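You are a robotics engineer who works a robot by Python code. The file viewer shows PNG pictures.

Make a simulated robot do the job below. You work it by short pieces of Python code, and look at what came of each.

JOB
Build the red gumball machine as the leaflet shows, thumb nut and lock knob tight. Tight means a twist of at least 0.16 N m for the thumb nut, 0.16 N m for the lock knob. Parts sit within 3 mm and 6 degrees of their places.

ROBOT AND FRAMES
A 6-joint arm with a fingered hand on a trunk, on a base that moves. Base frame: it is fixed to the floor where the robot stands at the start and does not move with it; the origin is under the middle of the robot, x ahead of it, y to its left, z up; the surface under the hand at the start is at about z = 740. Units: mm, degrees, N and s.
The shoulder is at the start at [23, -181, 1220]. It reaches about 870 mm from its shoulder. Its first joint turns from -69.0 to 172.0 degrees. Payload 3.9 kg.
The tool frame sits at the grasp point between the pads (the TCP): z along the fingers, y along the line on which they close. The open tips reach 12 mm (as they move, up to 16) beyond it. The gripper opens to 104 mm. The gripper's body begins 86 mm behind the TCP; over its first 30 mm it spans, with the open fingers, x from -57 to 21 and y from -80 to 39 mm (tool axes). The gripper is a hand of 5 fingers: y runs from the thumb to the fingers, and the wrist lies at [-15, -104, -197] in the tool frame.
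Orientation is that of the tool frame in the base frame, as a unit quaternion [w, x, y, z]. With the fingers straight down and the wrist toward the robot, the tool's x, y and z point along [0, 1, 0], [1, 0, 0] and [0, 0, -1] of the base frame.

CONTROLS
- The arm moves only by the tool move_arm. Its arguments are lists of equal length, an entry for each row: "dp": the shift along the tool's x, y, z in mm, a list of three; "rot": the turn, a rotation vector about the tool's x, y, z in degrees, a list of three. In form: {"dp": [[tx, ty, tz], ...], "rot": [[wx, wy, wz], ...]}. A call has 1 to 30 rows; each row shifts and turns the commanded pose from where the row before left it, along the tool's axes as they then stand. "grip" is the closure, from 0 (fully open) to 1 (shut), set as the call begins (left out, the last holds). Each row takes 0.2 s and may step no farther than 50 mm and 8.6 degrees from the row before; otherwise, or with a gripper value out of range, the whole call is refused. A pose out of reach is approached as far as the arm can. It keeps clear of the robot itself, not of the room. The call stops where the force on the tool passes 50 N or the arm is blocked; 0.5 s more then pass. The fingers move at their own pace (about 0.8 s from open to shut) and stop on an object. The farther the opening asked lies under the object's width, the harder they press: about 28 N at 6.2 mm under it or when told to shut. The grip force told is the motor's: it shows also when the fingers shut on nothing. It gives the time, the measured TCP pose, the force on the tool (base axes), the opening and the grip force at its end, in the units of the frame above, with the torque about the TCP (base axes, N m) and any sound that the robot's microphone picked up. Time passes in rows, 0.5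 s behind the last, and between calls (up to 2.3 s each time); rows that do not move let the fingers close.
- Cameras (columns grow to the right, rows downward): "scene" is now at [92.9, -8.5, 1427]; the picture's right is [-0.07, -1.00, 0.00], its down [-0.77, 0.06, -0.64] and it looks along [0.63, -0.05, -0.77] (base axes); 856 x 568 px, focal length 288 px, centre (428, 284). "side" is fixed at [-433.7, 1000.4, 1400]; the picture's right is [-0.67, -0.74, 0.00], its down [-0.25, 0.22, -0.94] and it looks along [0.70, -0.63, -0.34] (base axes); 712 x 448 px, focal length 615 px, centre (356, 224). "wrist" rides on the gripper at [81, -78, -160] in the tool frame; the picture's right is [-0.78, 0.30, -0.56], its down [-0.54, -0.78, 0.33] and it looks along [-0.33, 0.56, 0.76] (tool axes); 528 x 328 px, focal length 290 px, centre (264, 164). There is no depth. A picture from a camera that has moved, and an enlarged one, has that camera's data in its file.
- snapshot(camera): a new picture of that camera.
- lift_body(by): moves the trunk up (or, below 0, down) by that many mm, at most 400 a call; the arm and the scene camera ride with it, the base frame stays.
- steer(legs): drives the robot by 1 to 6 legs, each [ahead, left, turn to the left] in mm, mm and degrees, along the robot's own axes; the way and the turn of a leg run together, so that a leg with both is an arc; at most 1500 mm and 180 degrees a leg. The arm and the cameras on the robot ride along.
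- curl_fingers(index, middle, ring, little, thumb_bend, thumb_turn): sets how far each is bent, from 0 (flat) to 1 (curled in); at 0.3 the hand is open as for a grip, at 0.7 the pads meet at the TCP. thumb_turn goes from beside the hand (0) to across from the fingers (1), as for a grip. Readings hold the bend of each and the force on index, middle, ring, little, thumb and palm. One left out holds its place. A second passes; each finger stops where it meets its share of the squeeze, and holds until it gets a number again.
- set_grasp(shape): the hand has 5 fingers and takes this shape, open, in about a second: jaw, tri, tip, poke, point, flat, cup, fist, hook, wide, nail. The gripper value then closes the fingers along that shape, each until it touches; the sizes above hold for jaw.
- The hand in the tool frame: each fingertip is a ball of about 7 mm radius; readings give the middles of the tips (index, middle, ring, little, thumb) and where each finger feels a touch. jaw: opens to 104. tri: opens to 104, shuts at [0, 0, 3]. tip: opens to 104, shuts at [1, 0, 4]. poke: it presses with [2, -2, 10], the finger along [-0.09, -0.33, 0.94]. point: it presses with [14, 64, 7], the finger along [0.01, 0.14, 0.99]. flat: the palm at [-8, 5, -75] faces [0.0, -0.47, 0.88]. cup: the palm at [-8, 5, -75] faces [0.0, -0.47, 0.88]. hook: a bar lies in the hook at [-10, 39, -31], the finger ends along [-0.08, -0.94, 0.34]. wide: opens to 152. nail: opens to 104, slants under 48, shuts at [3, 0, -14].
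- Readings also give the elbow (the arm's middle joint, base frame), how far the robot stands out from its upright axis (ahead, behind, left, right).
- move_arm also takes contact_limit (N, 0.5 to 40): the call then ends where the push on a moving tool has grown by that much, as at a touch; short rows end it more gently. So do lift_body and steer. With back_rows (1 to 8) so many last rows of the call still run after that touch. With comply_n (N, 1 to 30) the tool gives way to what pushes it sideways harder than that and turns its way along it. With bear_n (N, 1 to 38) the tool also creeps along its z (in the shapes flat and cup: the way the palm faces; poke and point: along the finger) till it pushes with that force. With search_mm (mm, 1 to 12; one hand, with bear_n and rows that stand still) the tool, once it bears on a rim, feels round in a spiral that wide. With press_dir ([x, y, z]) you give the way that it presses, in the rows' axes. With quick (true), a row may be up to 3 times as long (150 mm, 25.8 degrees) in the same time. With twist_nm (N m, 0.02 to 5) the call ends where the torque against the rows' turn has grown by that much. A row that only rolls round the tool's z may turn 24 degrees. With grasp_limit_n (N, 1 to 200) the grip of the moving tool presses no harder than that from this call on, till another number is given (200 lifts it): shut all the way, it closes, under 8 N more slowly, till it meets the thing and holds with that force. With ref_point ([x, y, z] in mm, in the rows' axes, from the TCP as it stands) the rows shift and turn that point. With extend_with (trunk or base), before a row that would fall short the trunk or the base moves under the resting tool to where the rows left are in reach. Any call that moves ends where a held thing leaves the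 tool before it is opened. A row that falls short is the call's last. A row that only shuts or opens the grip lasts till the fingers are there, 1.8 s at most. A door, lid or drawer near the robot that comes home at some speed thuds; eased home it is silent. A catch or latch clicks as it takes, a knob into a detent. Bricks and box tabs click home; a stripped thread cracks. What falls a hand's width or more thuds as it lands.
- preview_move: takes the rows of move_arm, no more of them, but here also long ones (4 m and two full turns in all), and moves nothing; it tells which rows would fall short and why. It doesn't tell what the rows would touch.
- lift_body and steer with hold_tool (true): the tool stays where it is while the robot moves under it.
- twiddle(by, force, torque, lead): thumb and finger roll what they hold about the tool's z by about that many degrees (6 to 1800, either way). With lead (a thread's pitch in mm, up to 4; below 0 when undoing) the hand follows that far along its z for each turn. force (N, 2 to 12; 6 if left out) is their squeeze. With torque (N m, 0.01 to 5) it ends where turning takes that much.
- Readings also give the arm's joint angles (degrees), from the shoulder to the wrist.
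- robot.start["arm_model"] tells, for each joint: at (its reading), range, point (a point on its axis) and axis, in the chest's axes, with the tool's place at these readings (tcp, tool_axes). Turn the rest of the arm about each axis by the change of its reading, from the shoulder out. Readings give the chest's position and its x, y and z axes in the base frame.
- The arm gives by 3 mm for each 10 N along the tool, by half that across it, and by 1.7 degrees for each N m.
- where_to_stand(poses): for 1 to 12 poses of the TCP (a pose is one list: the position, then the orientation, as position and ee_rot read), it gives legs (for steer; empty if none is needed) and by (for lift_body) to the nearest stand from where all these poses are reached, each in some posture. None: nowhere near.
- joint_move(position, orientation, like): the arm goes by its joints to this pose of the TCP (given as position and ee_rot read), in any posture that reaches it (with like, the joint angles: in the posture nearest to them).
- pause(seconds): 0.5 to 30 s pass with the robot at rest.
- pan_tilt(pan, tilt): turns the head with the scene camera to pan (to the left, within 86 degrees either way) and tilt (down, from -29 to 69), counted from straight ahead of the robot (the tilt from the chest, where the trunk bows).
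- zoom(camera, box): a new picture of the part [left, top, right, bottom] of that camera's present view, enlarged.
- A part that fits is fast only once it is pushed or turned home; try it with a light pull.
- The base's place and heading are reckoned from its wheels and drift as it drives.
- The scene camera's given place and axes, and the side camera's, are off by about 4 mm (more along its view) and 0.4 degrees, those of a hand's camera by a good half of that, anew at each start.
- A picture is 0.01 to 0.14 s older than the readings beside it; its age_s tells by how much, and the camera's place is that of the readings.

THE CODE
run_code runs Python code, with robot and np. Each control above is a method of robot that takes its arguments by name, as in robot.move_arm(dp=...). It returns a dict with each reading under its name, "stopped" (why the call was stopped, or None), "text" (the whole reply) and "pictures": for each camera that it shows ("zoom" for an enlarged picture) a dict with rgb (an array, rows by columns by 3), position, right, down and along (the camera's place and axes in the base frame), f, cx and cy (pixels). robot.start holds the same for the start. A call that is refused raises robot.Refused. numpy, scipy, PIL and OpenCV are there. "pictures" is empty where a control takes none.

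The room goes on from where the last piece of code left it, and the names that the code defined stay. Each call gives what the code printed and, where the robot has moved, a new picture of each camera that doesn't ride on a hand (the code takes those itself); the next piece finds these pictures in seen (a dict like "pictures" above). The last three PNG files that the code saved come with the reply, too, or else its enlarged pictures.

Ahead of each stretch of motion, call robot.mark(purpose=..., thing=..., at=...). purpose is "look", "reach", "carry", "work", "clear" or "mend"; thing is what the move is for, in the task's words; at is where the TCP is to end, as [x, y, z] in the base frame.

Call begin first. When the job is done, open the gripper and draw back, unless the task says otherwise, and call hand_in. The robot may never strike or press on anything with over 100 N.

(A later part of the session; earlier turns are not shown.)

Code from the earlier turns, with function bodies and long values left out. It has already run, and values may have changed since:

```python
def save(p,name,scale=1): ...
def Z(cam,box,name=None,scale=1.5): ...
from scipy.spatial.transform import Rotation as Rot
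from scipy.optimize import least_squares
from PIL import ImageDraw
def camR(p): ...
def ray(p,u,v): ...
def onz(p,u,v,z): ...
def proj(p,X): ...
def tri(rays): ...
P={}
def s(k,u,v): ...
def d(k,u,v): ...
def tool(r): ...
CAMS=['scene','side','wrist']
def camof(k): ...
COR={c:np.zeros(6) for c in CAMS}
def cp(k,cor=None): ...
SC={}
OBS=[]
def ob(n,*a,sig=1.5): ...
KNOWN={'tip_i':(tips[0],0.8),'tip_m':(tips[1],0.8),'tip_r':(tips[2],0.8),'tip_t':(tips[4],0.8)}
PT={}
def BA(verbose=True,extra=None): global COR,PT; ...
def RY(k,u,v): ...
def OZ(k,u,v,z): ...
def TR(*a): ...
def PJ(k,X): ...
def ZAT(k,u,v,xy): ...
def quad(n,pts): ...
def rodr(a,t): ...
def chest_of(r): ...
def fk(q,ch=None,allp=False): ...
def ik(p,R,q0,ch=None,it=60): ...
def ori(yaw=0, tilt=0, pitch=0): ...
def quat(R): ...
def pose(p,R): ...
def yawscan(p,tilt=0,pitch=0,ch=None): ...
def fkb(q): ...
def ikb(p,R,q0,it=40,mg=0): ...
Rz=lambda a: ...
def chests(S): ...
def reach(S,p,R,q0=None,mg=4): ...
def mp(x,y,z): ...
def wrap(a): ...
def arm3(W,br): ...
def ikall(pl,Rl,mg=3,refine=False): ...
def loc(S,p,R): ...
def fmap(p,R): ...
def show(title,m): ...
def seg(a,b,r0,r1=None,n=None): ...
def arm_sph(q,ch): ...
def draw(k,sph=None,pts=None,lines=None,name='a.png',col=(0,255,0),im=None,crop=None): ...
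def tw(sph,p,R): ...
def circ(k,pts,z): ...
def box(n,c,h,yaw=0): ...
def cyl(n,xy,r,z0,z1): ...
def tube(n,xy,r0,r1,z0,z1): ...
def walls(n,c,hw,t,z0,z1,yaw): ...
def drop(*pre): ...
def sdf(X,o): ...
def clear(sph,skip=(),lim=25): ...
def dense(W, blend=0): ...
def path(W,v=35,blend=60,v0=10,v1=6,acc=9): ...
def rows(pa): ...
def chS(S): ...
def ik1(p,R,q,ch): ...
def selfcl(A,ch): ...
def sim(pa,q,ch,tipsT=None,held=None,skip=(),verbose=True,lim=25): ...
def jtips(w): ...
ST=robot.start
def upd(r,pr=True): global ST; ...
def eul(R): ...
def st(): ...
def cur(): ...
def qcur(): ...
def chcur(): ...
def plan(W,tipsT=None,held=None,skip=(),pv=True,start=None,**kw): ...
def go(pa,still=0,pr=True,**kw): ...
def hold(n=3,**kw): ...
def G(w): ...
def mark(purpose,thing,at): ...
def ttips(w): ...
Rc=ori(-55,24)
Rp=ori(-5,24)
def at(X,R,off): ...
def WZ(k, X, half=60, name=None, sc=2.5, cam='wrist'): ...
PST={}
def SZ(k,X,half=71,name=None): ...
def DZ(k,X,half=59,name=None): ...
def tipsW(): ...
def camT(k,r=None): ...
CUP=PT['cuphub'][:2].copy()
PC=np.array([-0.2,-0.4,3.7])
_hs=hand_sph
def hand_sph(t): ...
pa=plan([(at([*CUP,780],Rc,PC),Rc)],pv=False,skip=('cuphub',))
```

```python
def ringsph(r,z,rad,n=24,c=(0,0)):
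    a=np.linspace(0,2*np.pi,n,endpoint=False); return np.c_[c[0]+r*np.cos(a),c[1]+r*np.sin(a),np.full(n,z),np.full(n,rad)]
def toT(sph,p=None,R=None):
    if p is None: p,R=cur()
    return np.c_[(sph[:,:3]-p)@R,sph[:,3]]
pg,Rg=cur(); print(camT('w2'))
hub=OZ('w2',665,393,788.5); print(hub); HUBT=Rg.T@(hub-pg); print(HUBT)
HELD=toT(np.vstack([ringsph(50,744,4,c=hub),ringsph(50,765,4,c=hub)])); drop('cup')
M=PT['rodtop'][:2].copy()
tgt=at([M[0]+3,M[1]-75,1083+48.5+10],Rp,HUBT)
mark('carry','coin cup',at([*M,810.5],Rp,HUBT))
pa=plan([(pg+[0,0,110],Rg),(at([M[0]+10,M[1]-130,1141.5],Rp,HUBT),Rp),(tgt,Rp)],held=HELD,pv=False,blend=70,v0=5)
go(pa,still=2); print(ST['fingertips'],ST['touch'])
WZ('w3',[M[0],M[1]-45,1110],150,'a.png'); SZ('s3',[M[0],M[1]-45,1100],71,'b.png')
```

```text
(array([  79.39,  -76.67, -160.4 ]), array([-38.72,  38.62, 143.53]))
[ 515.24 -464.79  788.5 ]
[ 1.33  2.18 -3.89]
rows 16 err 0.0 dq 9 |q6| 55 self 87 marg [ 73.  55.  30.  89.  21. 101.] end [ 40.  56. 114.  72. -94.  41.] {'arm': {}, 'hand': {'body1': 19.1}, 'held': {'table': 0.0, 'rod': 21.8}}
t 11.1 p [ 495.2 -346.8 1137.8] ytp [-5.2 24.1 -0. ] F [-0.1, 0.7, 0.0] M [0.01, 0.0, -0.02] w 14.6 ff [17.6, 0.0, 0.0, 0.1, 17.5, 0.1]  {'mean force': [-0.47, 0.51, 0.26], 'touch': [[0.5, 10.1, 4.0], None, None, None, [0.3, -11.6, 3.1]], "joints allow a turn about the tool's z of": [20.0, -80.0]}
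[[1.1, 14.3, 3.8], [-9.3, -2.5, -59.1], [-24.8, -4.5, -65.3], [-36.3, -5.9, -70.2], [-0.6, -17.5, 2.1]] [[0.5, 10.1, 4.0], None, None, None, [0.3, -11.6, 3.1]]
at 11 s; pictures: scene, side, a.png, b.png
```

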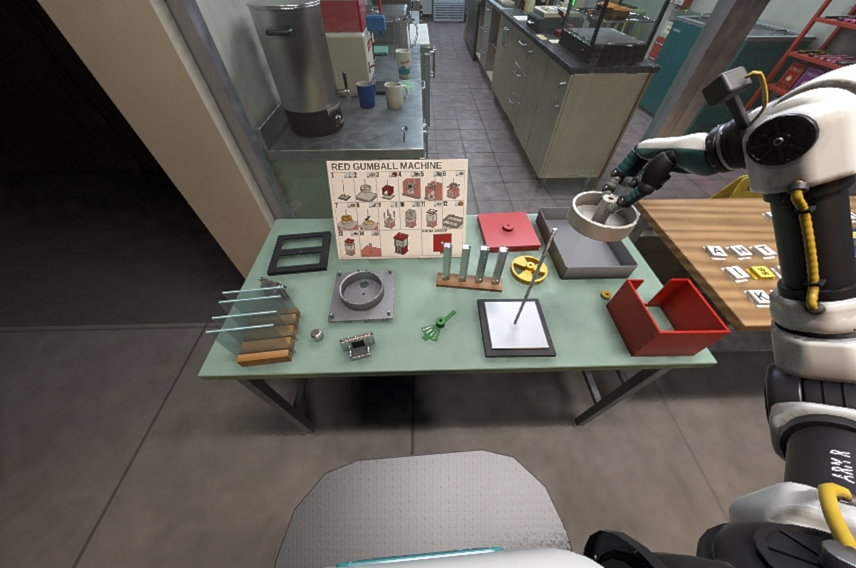

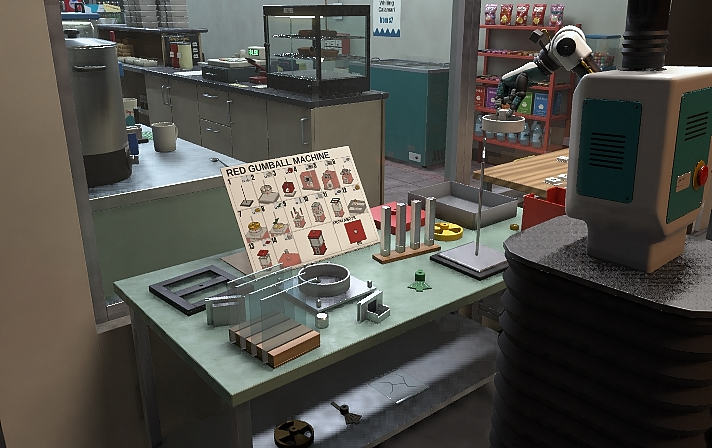

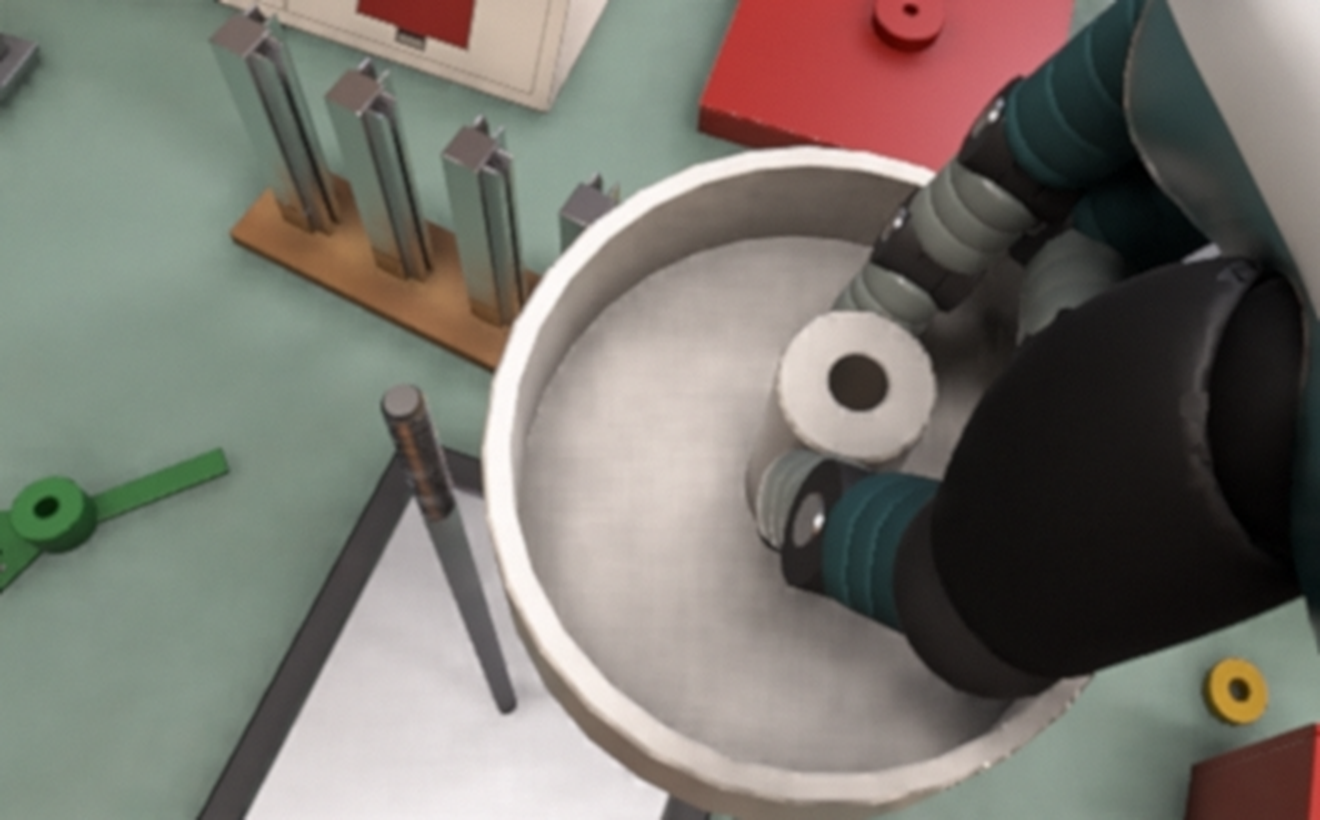

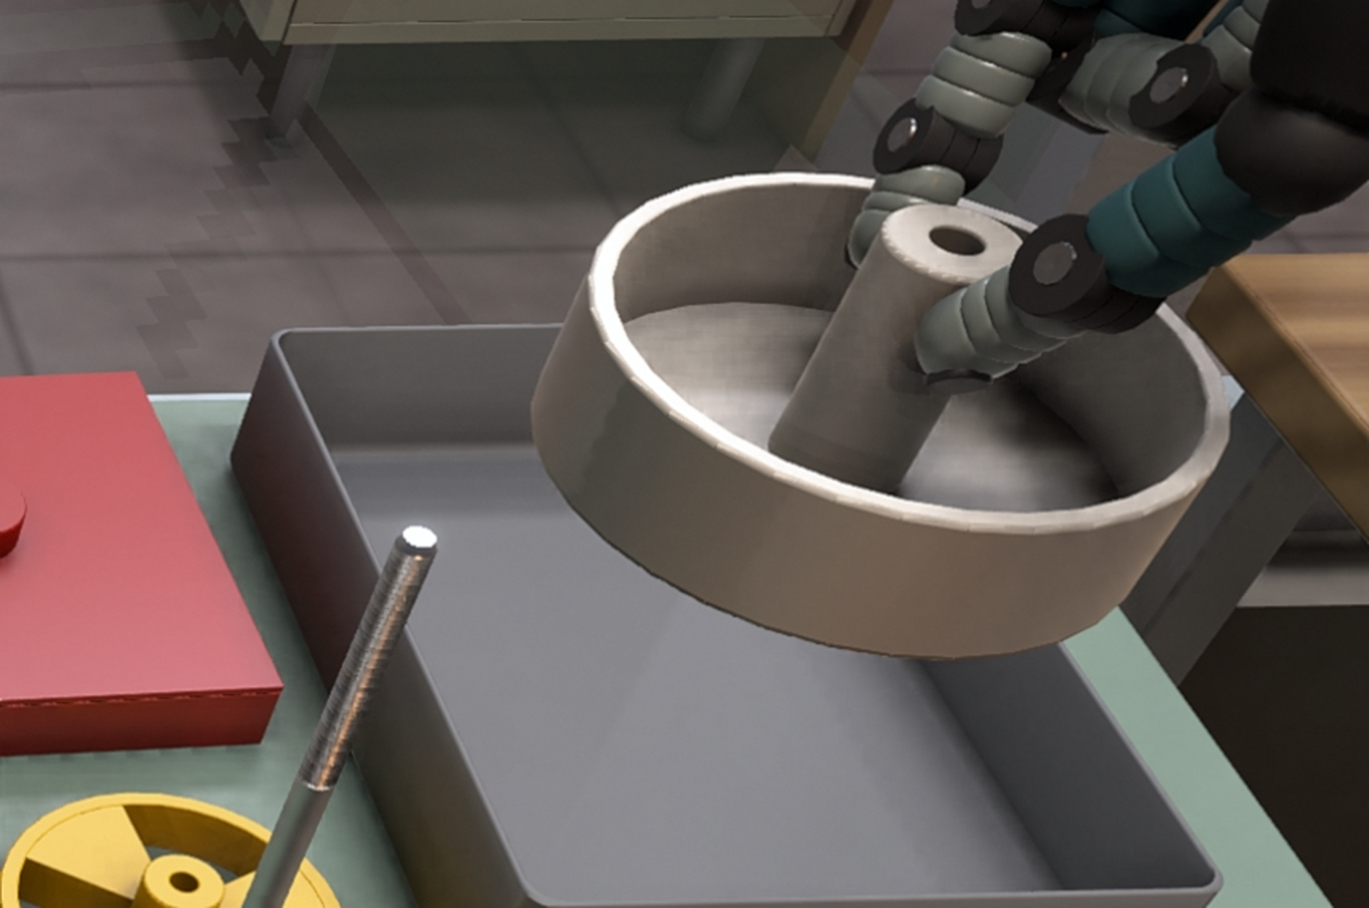

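```python
from scipy.ndimage import map_coordinates, gaussian_filter
from scipy.sparse import lil_matrix
DP={}   # per-picture pose noise, by group
GRP={k:(k[0]+'0') for k in P}
for k in ('w1','s1','w2','w3','s3'): GRP[k]=k
def grp(k): return 'd0' if k[0]=='d' else GRP.get(k,k)
def cp(k,cor=None,dp=None):
    p=P[k]; c=(cor or COR)[camof(k)]+(DP if dp is None else dp).get(grp(k),np.zeros(6))
    if '_R' not in p: p['_R']=camR(p)
    R=p['_R']; R2=R@Rot.from_rotvec(np.radians(c[3:])).as_matrix()
    return dict(position=np.array(p['position'],float)+R@c[:3],right=R2[:,0],down=R2[:,1],along=R2[:,2],f=p['f'],cx=p['cx'],cy=p['cy'],rgb=p['rgb'])
def BA(verbose=True):
    global COR,PT,DP
    names=sorted(set(o[0] for o in OBS)); ix={n:i for i,n in enumerate(names)}
    X0=[PT[n] if n in PT else KNOWN[n][0] if n in KNOWN else tri([RY(k,u,v) for m,k,u,v,sg in OBS if m==n])[0] for n in names]
    keys=sorted(set(o[1] for o in OBS)); gs=sorted(set(grp(k) for k in keys if k[0]!='d')); ng=len(gs); o0=19+6*ng
    byk={k:(np.array([ix[o[0]] for o in OBS if o[1]==k]),np.array([o[2:] for o in OBS if o[1]==k],float)) for k in keys}
    def res(x,det=False):
        cor={c:x[6*i:6*i+6] for i,c in enumerate(CAMS)}; zt=x[18]; dp={g:x[19+6*i:25+6*i] for i,g in enumerate(gs)}; X=x[o0:].reshape(-1,3); r=[]
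        for k in keys:
            c=cp(k,cor,dp); I,o=byk[k]; q=(X[I]-c['position'])@np.array([c['right'],c['down'],c['along']]).T
            e=(np.array([c['cx'],c['cy']])+c['f']*q[:,:2]/q[:,2:])*SC[k]-o[:,:2]
            if det: [print('  big',k,names[i],ee.round(1)) for i,ee,sg in zip(I,e,o[:,2]) if np.abs(ee).max()>2*sg]
            r.append((e/o[:,2:]).ravel())
        for c in CAMS: r.append(cor[c]/((0.55 if c=='wrist' else 1)*np.array([3,3,5,.35,.35,.35])))
        for g in gs: r.append(dp[g]/(np.array([.45,.45,.45,.08,.08,.08]) if g[0]=='w' else np.array([.3,.3,.3,.04,.04,.04])))
        for n in names:
            if n in KNOWN: r.append((X[ix[n]]-KNOWN[n][0])/KNOWN[n][1])
            if n.startswith('T_'): r.append([(X[ix[n],2]-zt)/0.3])
        r.append([(zt-740)/1.0]); r.append((X[ix['rodtop'],:2]-X[ix['rodfoot'],:2])/0.3)
        r.append([(X[ix[a],2]-X[ix[b],2])/0.3 for a,b in [('frame_fl','frame_nl'),('frame_fl','frame_fr'),('pane1L','pane1R'),('deck_nl','deck_nr'),('base_nl','base_fl'),('base_nl','base_fr'),('base_nl','rodfoot'),('post1','post4'),('lid_nr','lid_fr')]])
        return np.concatenate(r)
    x0=np.r_[np.concatenate([COR[c] for c in CAMS]),740,np.concatenate([DP.get(g,np.zeros(6)) for g in gs]),np.array(X0).ravel()]
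    so=least_squares(res,x0,loss='soft_l1',f_scale=2,max_nfev=30); x=so.x
    COR={c:x[6*i:6*i+6] for i,c in enumerate(CAMS)}; DP.update({g:x[19+6*i:25+6*i] for i,g in enumerate(gs)}); PT.update({n:x[o0:].reshape(-1,3)[ix[n]] for n in names})
    res(x,True); print(COR,'table %.1f'%x[18],'rod',PT['rodtop'])
    if verbose: print({g:DP[g] for g in gs})
DZ('d3',[M[0],M[1]-45,1110],59,'a.png')
print(P['s3']['position'],P['s1']['position'],P['s_all']['position'],P['s3']['along']*100,P['s1']['along']*100,P['s_all']['along']*100,camT('w3'))
ob('rodtop',('w3',402,402),('s3',420,537)); ob('rodfoot',('w3',507,706)); ob('brushhub',('w3',46,507)); ob('nut',('w3',1240,691)); ob('lid',('w3',911,9)); ob('post1',('w3',241,34))
ob('lid_nr',('s3',282,688)); ob('T_lid_nr',('s3',261,741)); ob('lid_fr',('s3',136,372)); ob('wheelhub',('s3',184,882),('s1',142,73)); ob('h3',('w3',858,382),('s3',957,240))
KNOWN['cup2']=(np.array(ST['position']),1e3)
BA(); print(PT['h3'])
```

```text
[  92.8   -8.4 1427.1] [  92.5   -8.3 1427.1] [  92.9   -8.5 1427. ] [ 63.48  -4.79 -77.12] [ 63.49  -4.8  -77.11] [ 63.47  -4.79 -77.13] (array([  80.53,  -78.77, -160.12]), array([-38.71,  38.48, 143.53]))
{'scene': array([-1.23,  0.41,  1.7 ,  0.44, -0.16,  0.16]), 'side': array([-0.92,  0.66, -2.36,  0.05, -0.08,  0.11]), 'wrist': array([ 2.2 ,  1.9 , -0.41,  0.01, -0.04, -0.2 ])} table 740.4 rod [ 492.98 -270.33 1083.71]
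{'s0': array([ 0.06, -0.03, -0.05,  0.01,  0.  ,  0.01]), 's1': array([ 0.  , -0.02, -0.01,  0.  ,  0.  , -0.  ]), 's3': array([-0.07,  0.06,  0.06, -0.01, -0.  , -0.  ]), 'w0': array([-0.41, -0.09, -0.11,  0.02, -0.06, -0.03]), 'w1': array([ 0.18,  0.42, -0.04, -0.04,  0.02, -0.01]), 'w3': array([ 0.35, -0.17,  0.15,  0.03,  0.03,  0.01])}
[ 494.11 -346.25 1144.59]
at 11 s; pictures: a.png
```

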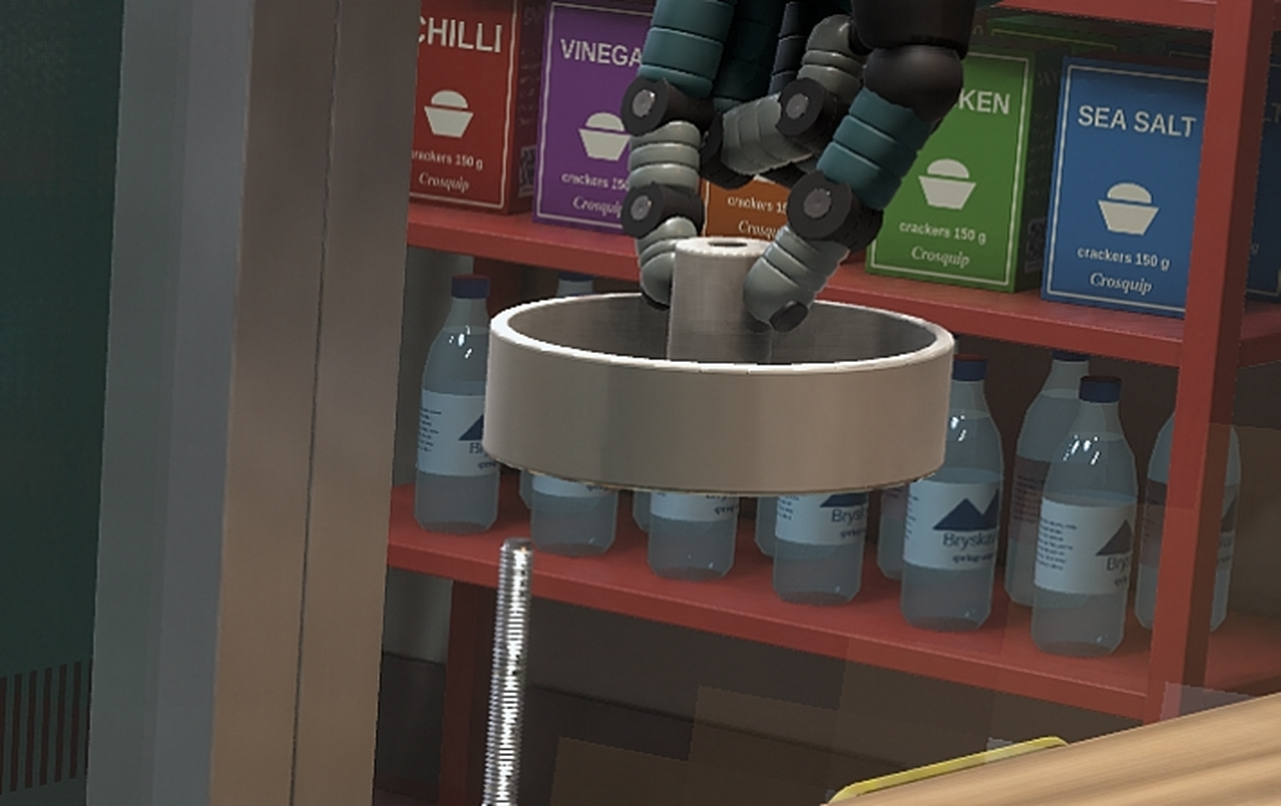

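```python
ob('rodtop',('d3',518,542)); ob('h3',('d3',728,243)); BA(False); print(PT['h3'])
def circle(r,z,n=60,c=(0,0),a0=0,a1=360):
    a=np.radians(np.linspace(a0,a1,n,endpoint=False)); return np.c_[c[0]+r*np.cos(a),c[1]+r*np.sin(a),np.full(n,z)],np.c_[-np.sin(a),np.cos(a),np.zeros(n)]
def line(a,b,n=12,m=0.08):
    a=np.array(a,float);b=np.array(b,float); t=np.linspace(m,1-m,n)[:,None]; return a+(b-a)*t,np.tile((b-a)/np.linalg.norm(b-a),(n,1))
def xf(x): return np.array(x[:3]),Rot.from_rotvec(np.radians([x[3],x[4],0])).as_matrix()@Rz(x[5])
def efit(model,x0,sig,rs=(6,3,2),thr=3,names=None,pr=True):
    # model(x)-> {pic:[(pts,tan),...]} in the base frame; edges searched along the normals (r in picture px)
    x=np.array(x0,float); x0=x.copy(); sig=np.array(sig,float)
    cat=lambda m:{k:(np.vstack([c[0] for c in v]),np.vstack([c[1] for c in v])) for k,v in m.items()}
    C={k:cp(k) for k in model(x)}; IM={k:gaussian_filter(np.asarray(P[k]['rgb'],float),(0.7,0.7,0)) for k in C}
    for r in rs:
        T={}
        for k,(X,Tn) in cat(model(x)).items():
            u=proj(C[k],X); t=proj(C[k],X+0.1*Tn)-u; t/=np.linalg.norm(t,axis=1,keepdims=True)+1e-12; n=np.c_[-t[:,1],t[:,0]]
            s_=np.arange(-r-1,r+1.01,0.25); h,w=IM[k].shape[:2]; pr_=0
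            for dt in (-2,-1,0,1,2):
                q=u[:,None]+s_[None,:,None]*n[:,None]+dt*t[:,None]-0.5
                pr_=pr_+np.stack([map_coordinates(IM[k][...,c],[q[...,1],q[...,0]],order=3,prefilter=False,mode='nearest') for c in range(3)],-1)/5
            g=np.linalg.norm(pr_[:,4:]-pr_[:,:-4],axis=2)/1.73; ss=s_[2:-2]
            pk=(g[:,1:-1]>=g[:,:-2])&(g[:,1:-1]>=g[:,2:]); sc=np.where(pk,np.sqrt(g[:,1:-1])*np.exp(-0.5*(ss[1:-1]/r)**2),0); j=sc.argmax(1)+1; ii=np.arange(len(j))
            den=g[ii,j-1]-2*g[ii,j]+g[ii,j+1]; off=ss[j]+0.25*np.clip(0.5*(g[ii,j-1]-g[ii,j+1])/np.where(den<0,den,-1),-1,1)
            ok=(sc.max(1)>0)&(g[ii,j]>thr)&(u[:,0]>3)&(u[:,0]<w-3)&(u[:,1]>3)&(u[:,1]<h-3)
            T[k]=(ok,u+off[:,None]*n,n)
        def res(y):
            m=cat(model(y)); return np.concatenate([((proj(C[k],m[k][0])-T[k][1])*T[k][2]).sum(1)[T[k][0]]/0.6 for k in C]+[(y-x0)/sig])
        so=least_squares(res,x,loss='cauchy',f_scale=1.0,x_scale=np.minimum(sig,1)); x=so.x
    e=res(x)[:-len(x)]*0.6; sd=np.sqrt(np.diag(np.linalg.inv(so.jac.T@so.jac)))
    if pr: print('fit',x,'sd',sd,'n',len(e),'inl %.2f'%(np.abs(e)<0.8).mean())
    if names:
        for k,nm in names.items():
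            im=draw(k,name=None); dr=ImageDraw.Draw(im); X=cat(model(x))[k][0]; uu=proj(C[k],X)
            for u,o,tt,nn in zip(uu,*T[k]):
                good=o and abs((u-tt)@nn)<0.8; a,b=u*SC[k]; dr.ellipse([a-2,b-2,a+2,b+2],fill=(0,255,0) if good else (255,0,255))
            im.save(nm)
    return x
def place(curves,x):
    t,R=xf(x); return [(X@R.T+t,T@R.T) for X,T in curves]
def near_arc(k,r,z,c,half=80,n=30):
    d_=cp(k)['position']-c; a=np.degrees(np.arctan2(d_[1],d_[0])); return circle(r,z,n,a0=a-half,a1=a+half)
c0=PT['h3']-[0,0,48]
def cupm(x):
    ro,ri,h=x[6:9]; x6=x[:6]
    return {'w3':place([circle(ro,h),circle(ri,h),circle(4.6,48,16),circle(11.7,48,24)],x6),
            's3':place([circle(ro,h),circle(ri,h),circle(4.6,48,16),near_arc('s3',ro,0,c0)],x6),
            'd3':place([circle(ro,h),near_arc('d3',ro,0,c0)],x6)}
xc=efit(cupm,[*c0,0,0,0,53.5,50,28],[2,2,2,3,3,.01,1,1,1],names={'w3':'a.png','s3':'b.png'})
print(xf(xc)[0]+xf(xc)[1]@[0,0,48])
```

```text
{'scene': array([-1.15,  0.31,  1.54,  0.43, -0.17,  0.15]), 'side': array([-0.97,  0.71, -2.29,  0.05, -0.08,  0.11]), 'wrist': array([ 2.15,  1.92, -0.37,  0.01, -0.04, -0.21])} table 740.4 rod [ 492.97 -270.33 1083.78]
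[ 493.9  -346.16 1144.89]
fit [ 494.09 -346.38 1094.93    0.03    0.39   -0.     53.86   50.03   29.24] sd [0.05 0.05 0.08 0.06 0.05 0.01 0.05 0.05 0.08] n 345 inl 0.68
[ 494.41 -346.41 1142.93]
at 11 s; pictures: a.png, b.png
```

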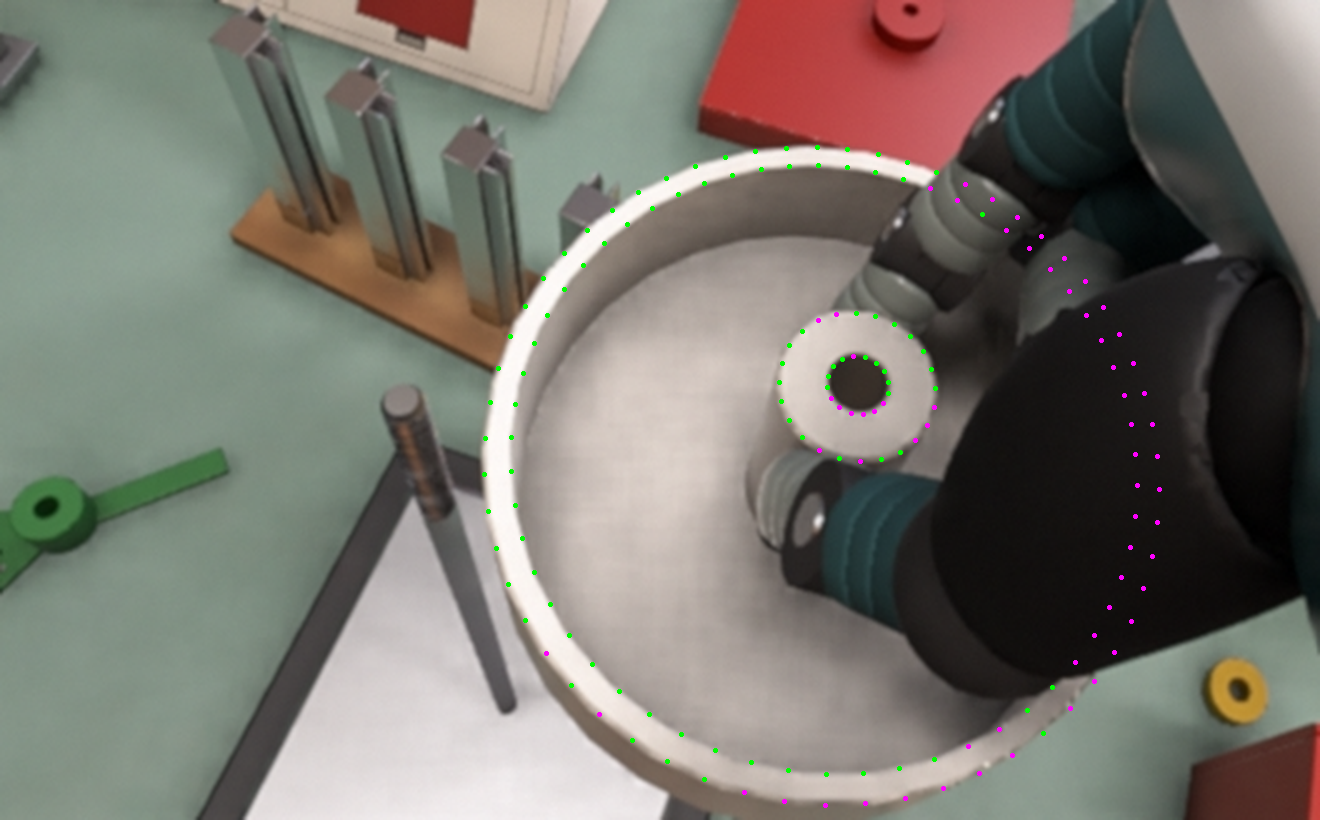

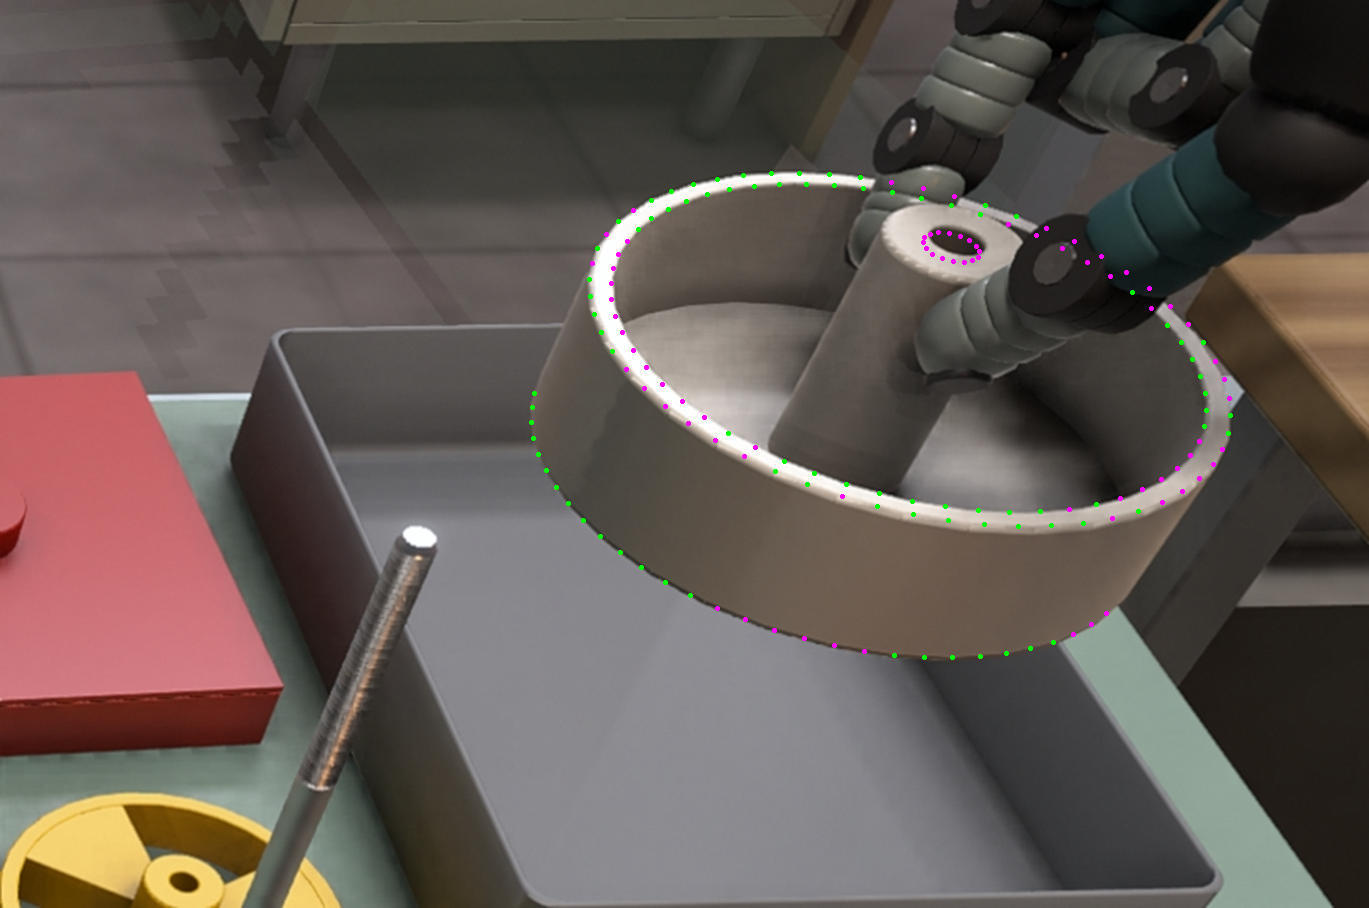

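```python
M=PT['rodtop'][:2].copy(); RODZ=PT['rodtop'][2]
def rel(*ds,**kw):
    p,R=cur(); W=[(p,R)]
    for d_ in ds: p=p+np.array(d_[:3],float); W.append((p,R,*d_[3:]))
    return path(W,**kw)
go(rel([M[0]-494.0,M[1]+346.3,0],[0,0,-7],blend=5,v=20))
r=go(rel([0,0,-30],v=4,v0=3,v1=4),still=2,contact_limit=3)
WZ('w4',[*M,1100],100,'a.png')
```

```text
t 12.5 p [ 494.5 -271.  1130. ] ytp [-5.2 24.1 -0. ] F [-0.9, -0.4, -0.3] M [0.01, 0.0, 0.02] w 14.6 ff [17.5, 0.0, 0.0, 0.1, 17.5, 0.0]  {'touch': [[0.9, 10.4, 3.4], None, None, None, [-0.1, -11.5, 3.0]], "joints allow a turn about the tool's z of": [0.0, -90.0]}
t 14.7 p [ 493.8 -270.8 1100.6] ytp [-5.1 24.1 -0. ] F [-0.3, -0.7, 0.8] M [-0.01, -0.01, 0.01] w 14.6 ff [17.5, 0.0, 0.0, 0.0, 17.5, 0.0]  {'mean force': [-0.09, 0.07, 0.19], 'touch': [[1.2, 10.6, 4.6], None, None, None, [0.0, -12.4, 2.5]], "joints allow a turn about the tool's z of": [10.0, -100.0]}
at 15 s; pictures: scene, side, a.png
```

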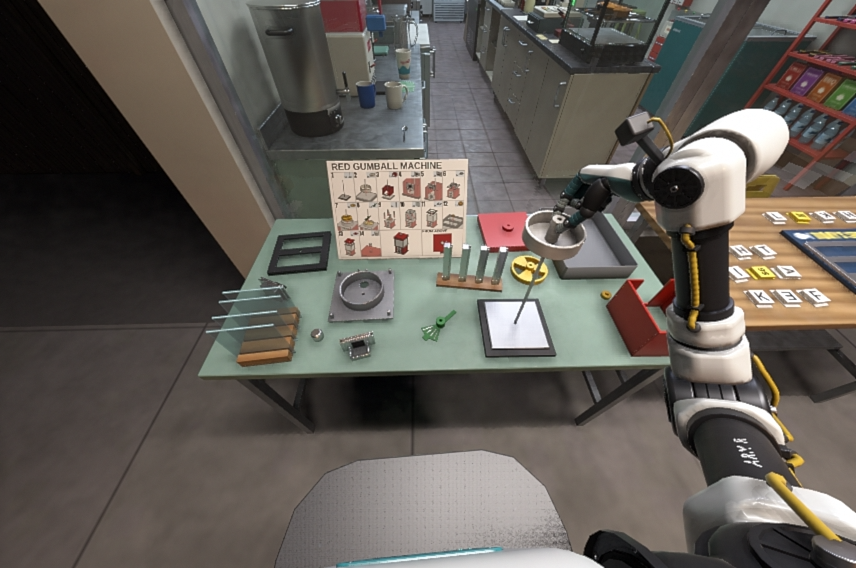

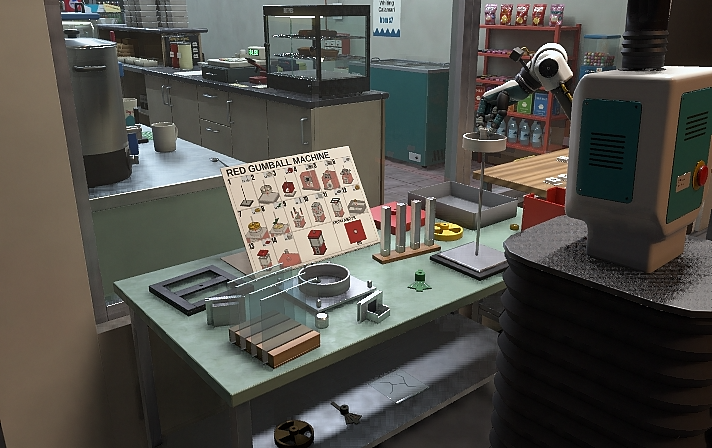

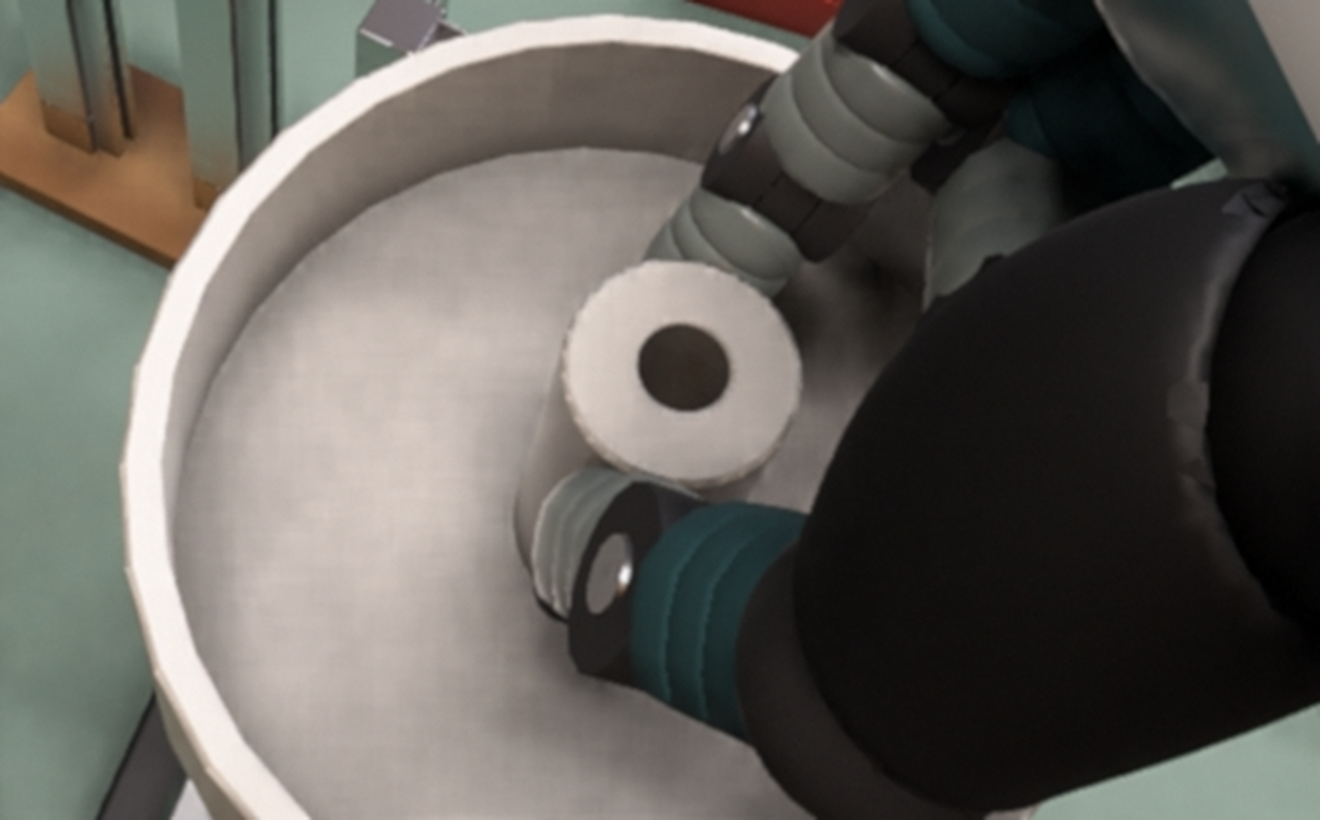

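```python
pa=rel([0,0,-286],v=14,v0=6,v1=6); sim(pa,qcur(),chcur(),ST['fingertips'])
r=go(pa,contact_limit=5)
if not r['stopped']:
    r=go(rel([0,0,-14],v=2.5,v0=2.5,v1=2.5),still=2,contact_limit=2.5)
SZ('s5',[*M,800],71,'a.png')
```

```text
rows 21 err 0.0 dq 2 |q6| 68 self 61 marg [ 73.  48.  20. 107.  13. 127.] end [  7.  25. 107.  38. -68.  20.] {'arm': {}, 'hand': {'rod': 3.3}}
t 20.1 p [ 493.6 -270.5  988.7] ytp [-5.1 24.  -0.1] F [-2.0, -0.7, -2.0] M [0.0, -0.04, -0.01] w 13.1 ff [16.8, 0.0, 0.0, 0.0, 18.4, 0.0] STOP:stopped in row 9: the force on the tool changed by as much as was asked; the commanded pose now lies on the row's line, as far along as the tool got {'touch': [[2.8, 9.8, 4.1], None, None, None, [2.6, -12.1, 2.1]], "joints allow a turn about the tool's z of": [30.0, -100.0], 'stopped in row 9': "the force on the tool changed by as much as was asked; the commanded pose now lies on the row's line, as far along as the tool got"}
at 20 s; pictures: scene, side, a.png
```

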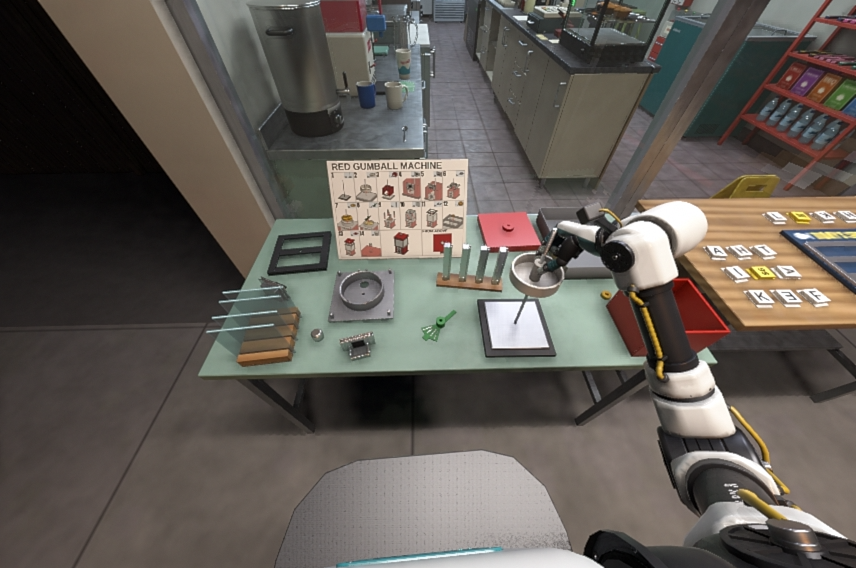

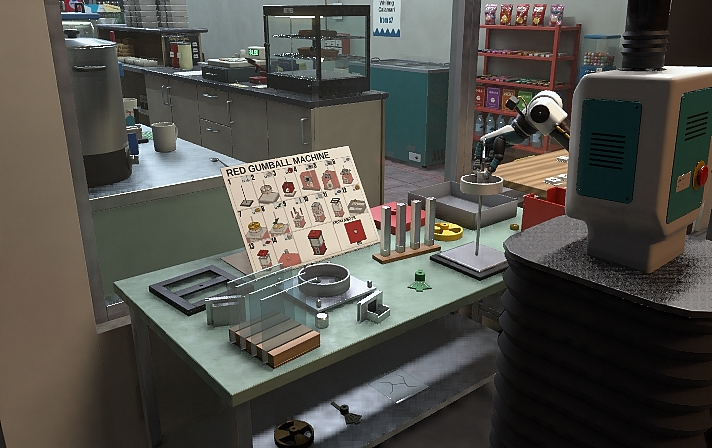

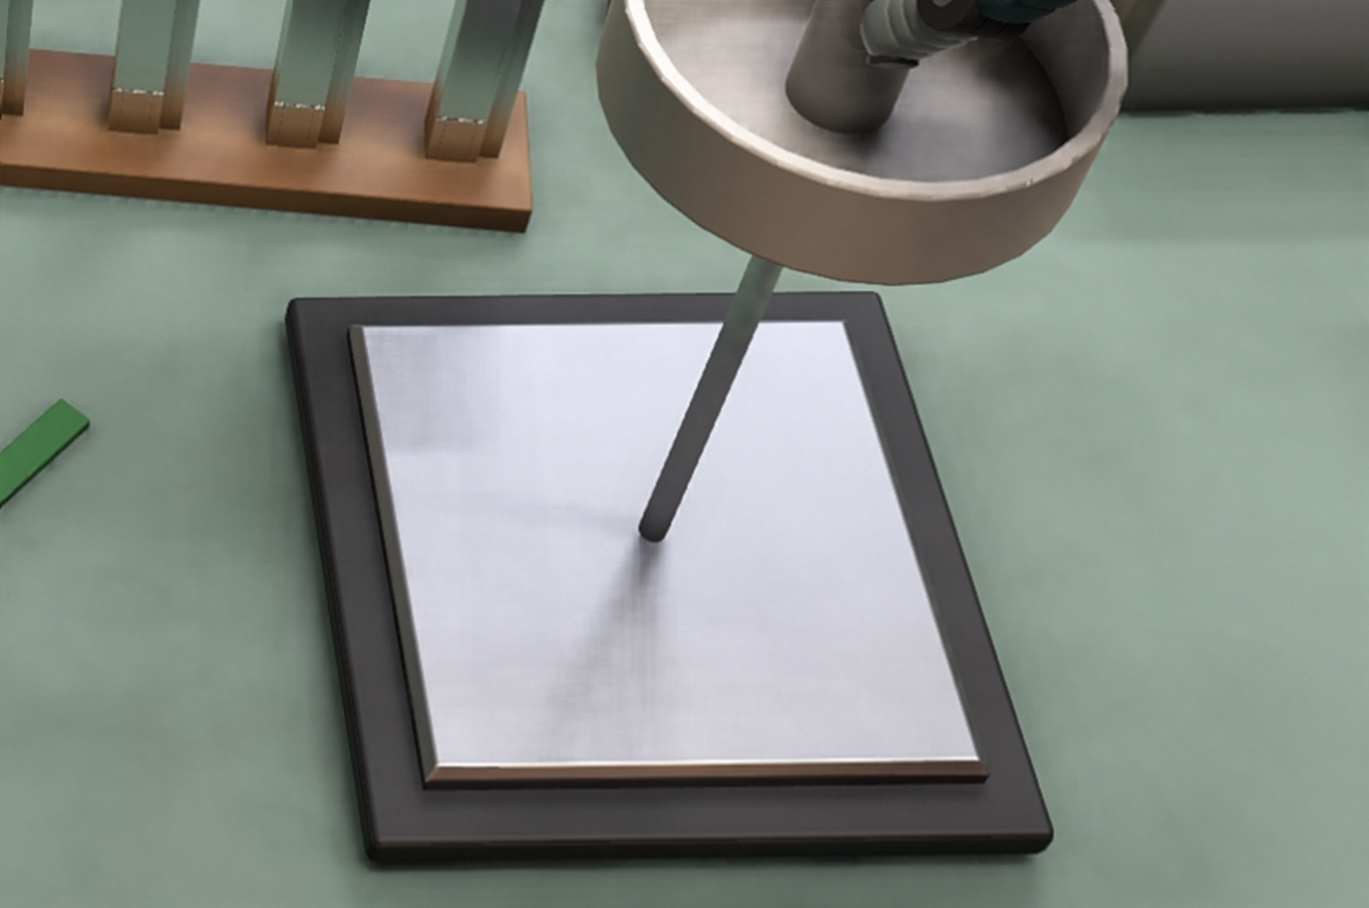

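```python
print(ST['fingertips'],ST['joint angles'],ST['chest position'],ST['trunk travel left (down, up)'])
WZ('w5',[*M,1020],170,'a.png'); SZ('s5b',[*M,1020],71,'b.png'); DZ('d5',[*M,1020],65,'c.png')
print(PJ('s5b',PT['rodtop']),PJ('d5',PT['rodtop']))
```

```text
[[1.1, 14.3, 3.8], [-9.3, -2.5, -59.1], [-24.8, -4.5, -65.3], [-36.3, -5.9, -70.2], [2.8, -16.2, 2.8]] [19.8, 37.2, 0.0, 122.5, 48.4, -88.0, 38.3] [-17.1, -2.3, 1224.0] [-325.0, 132.0]
[[787.41 213.37]] [[657.4  160.45]]
at 20 s; pictures: a.png, b.png, c.png
```

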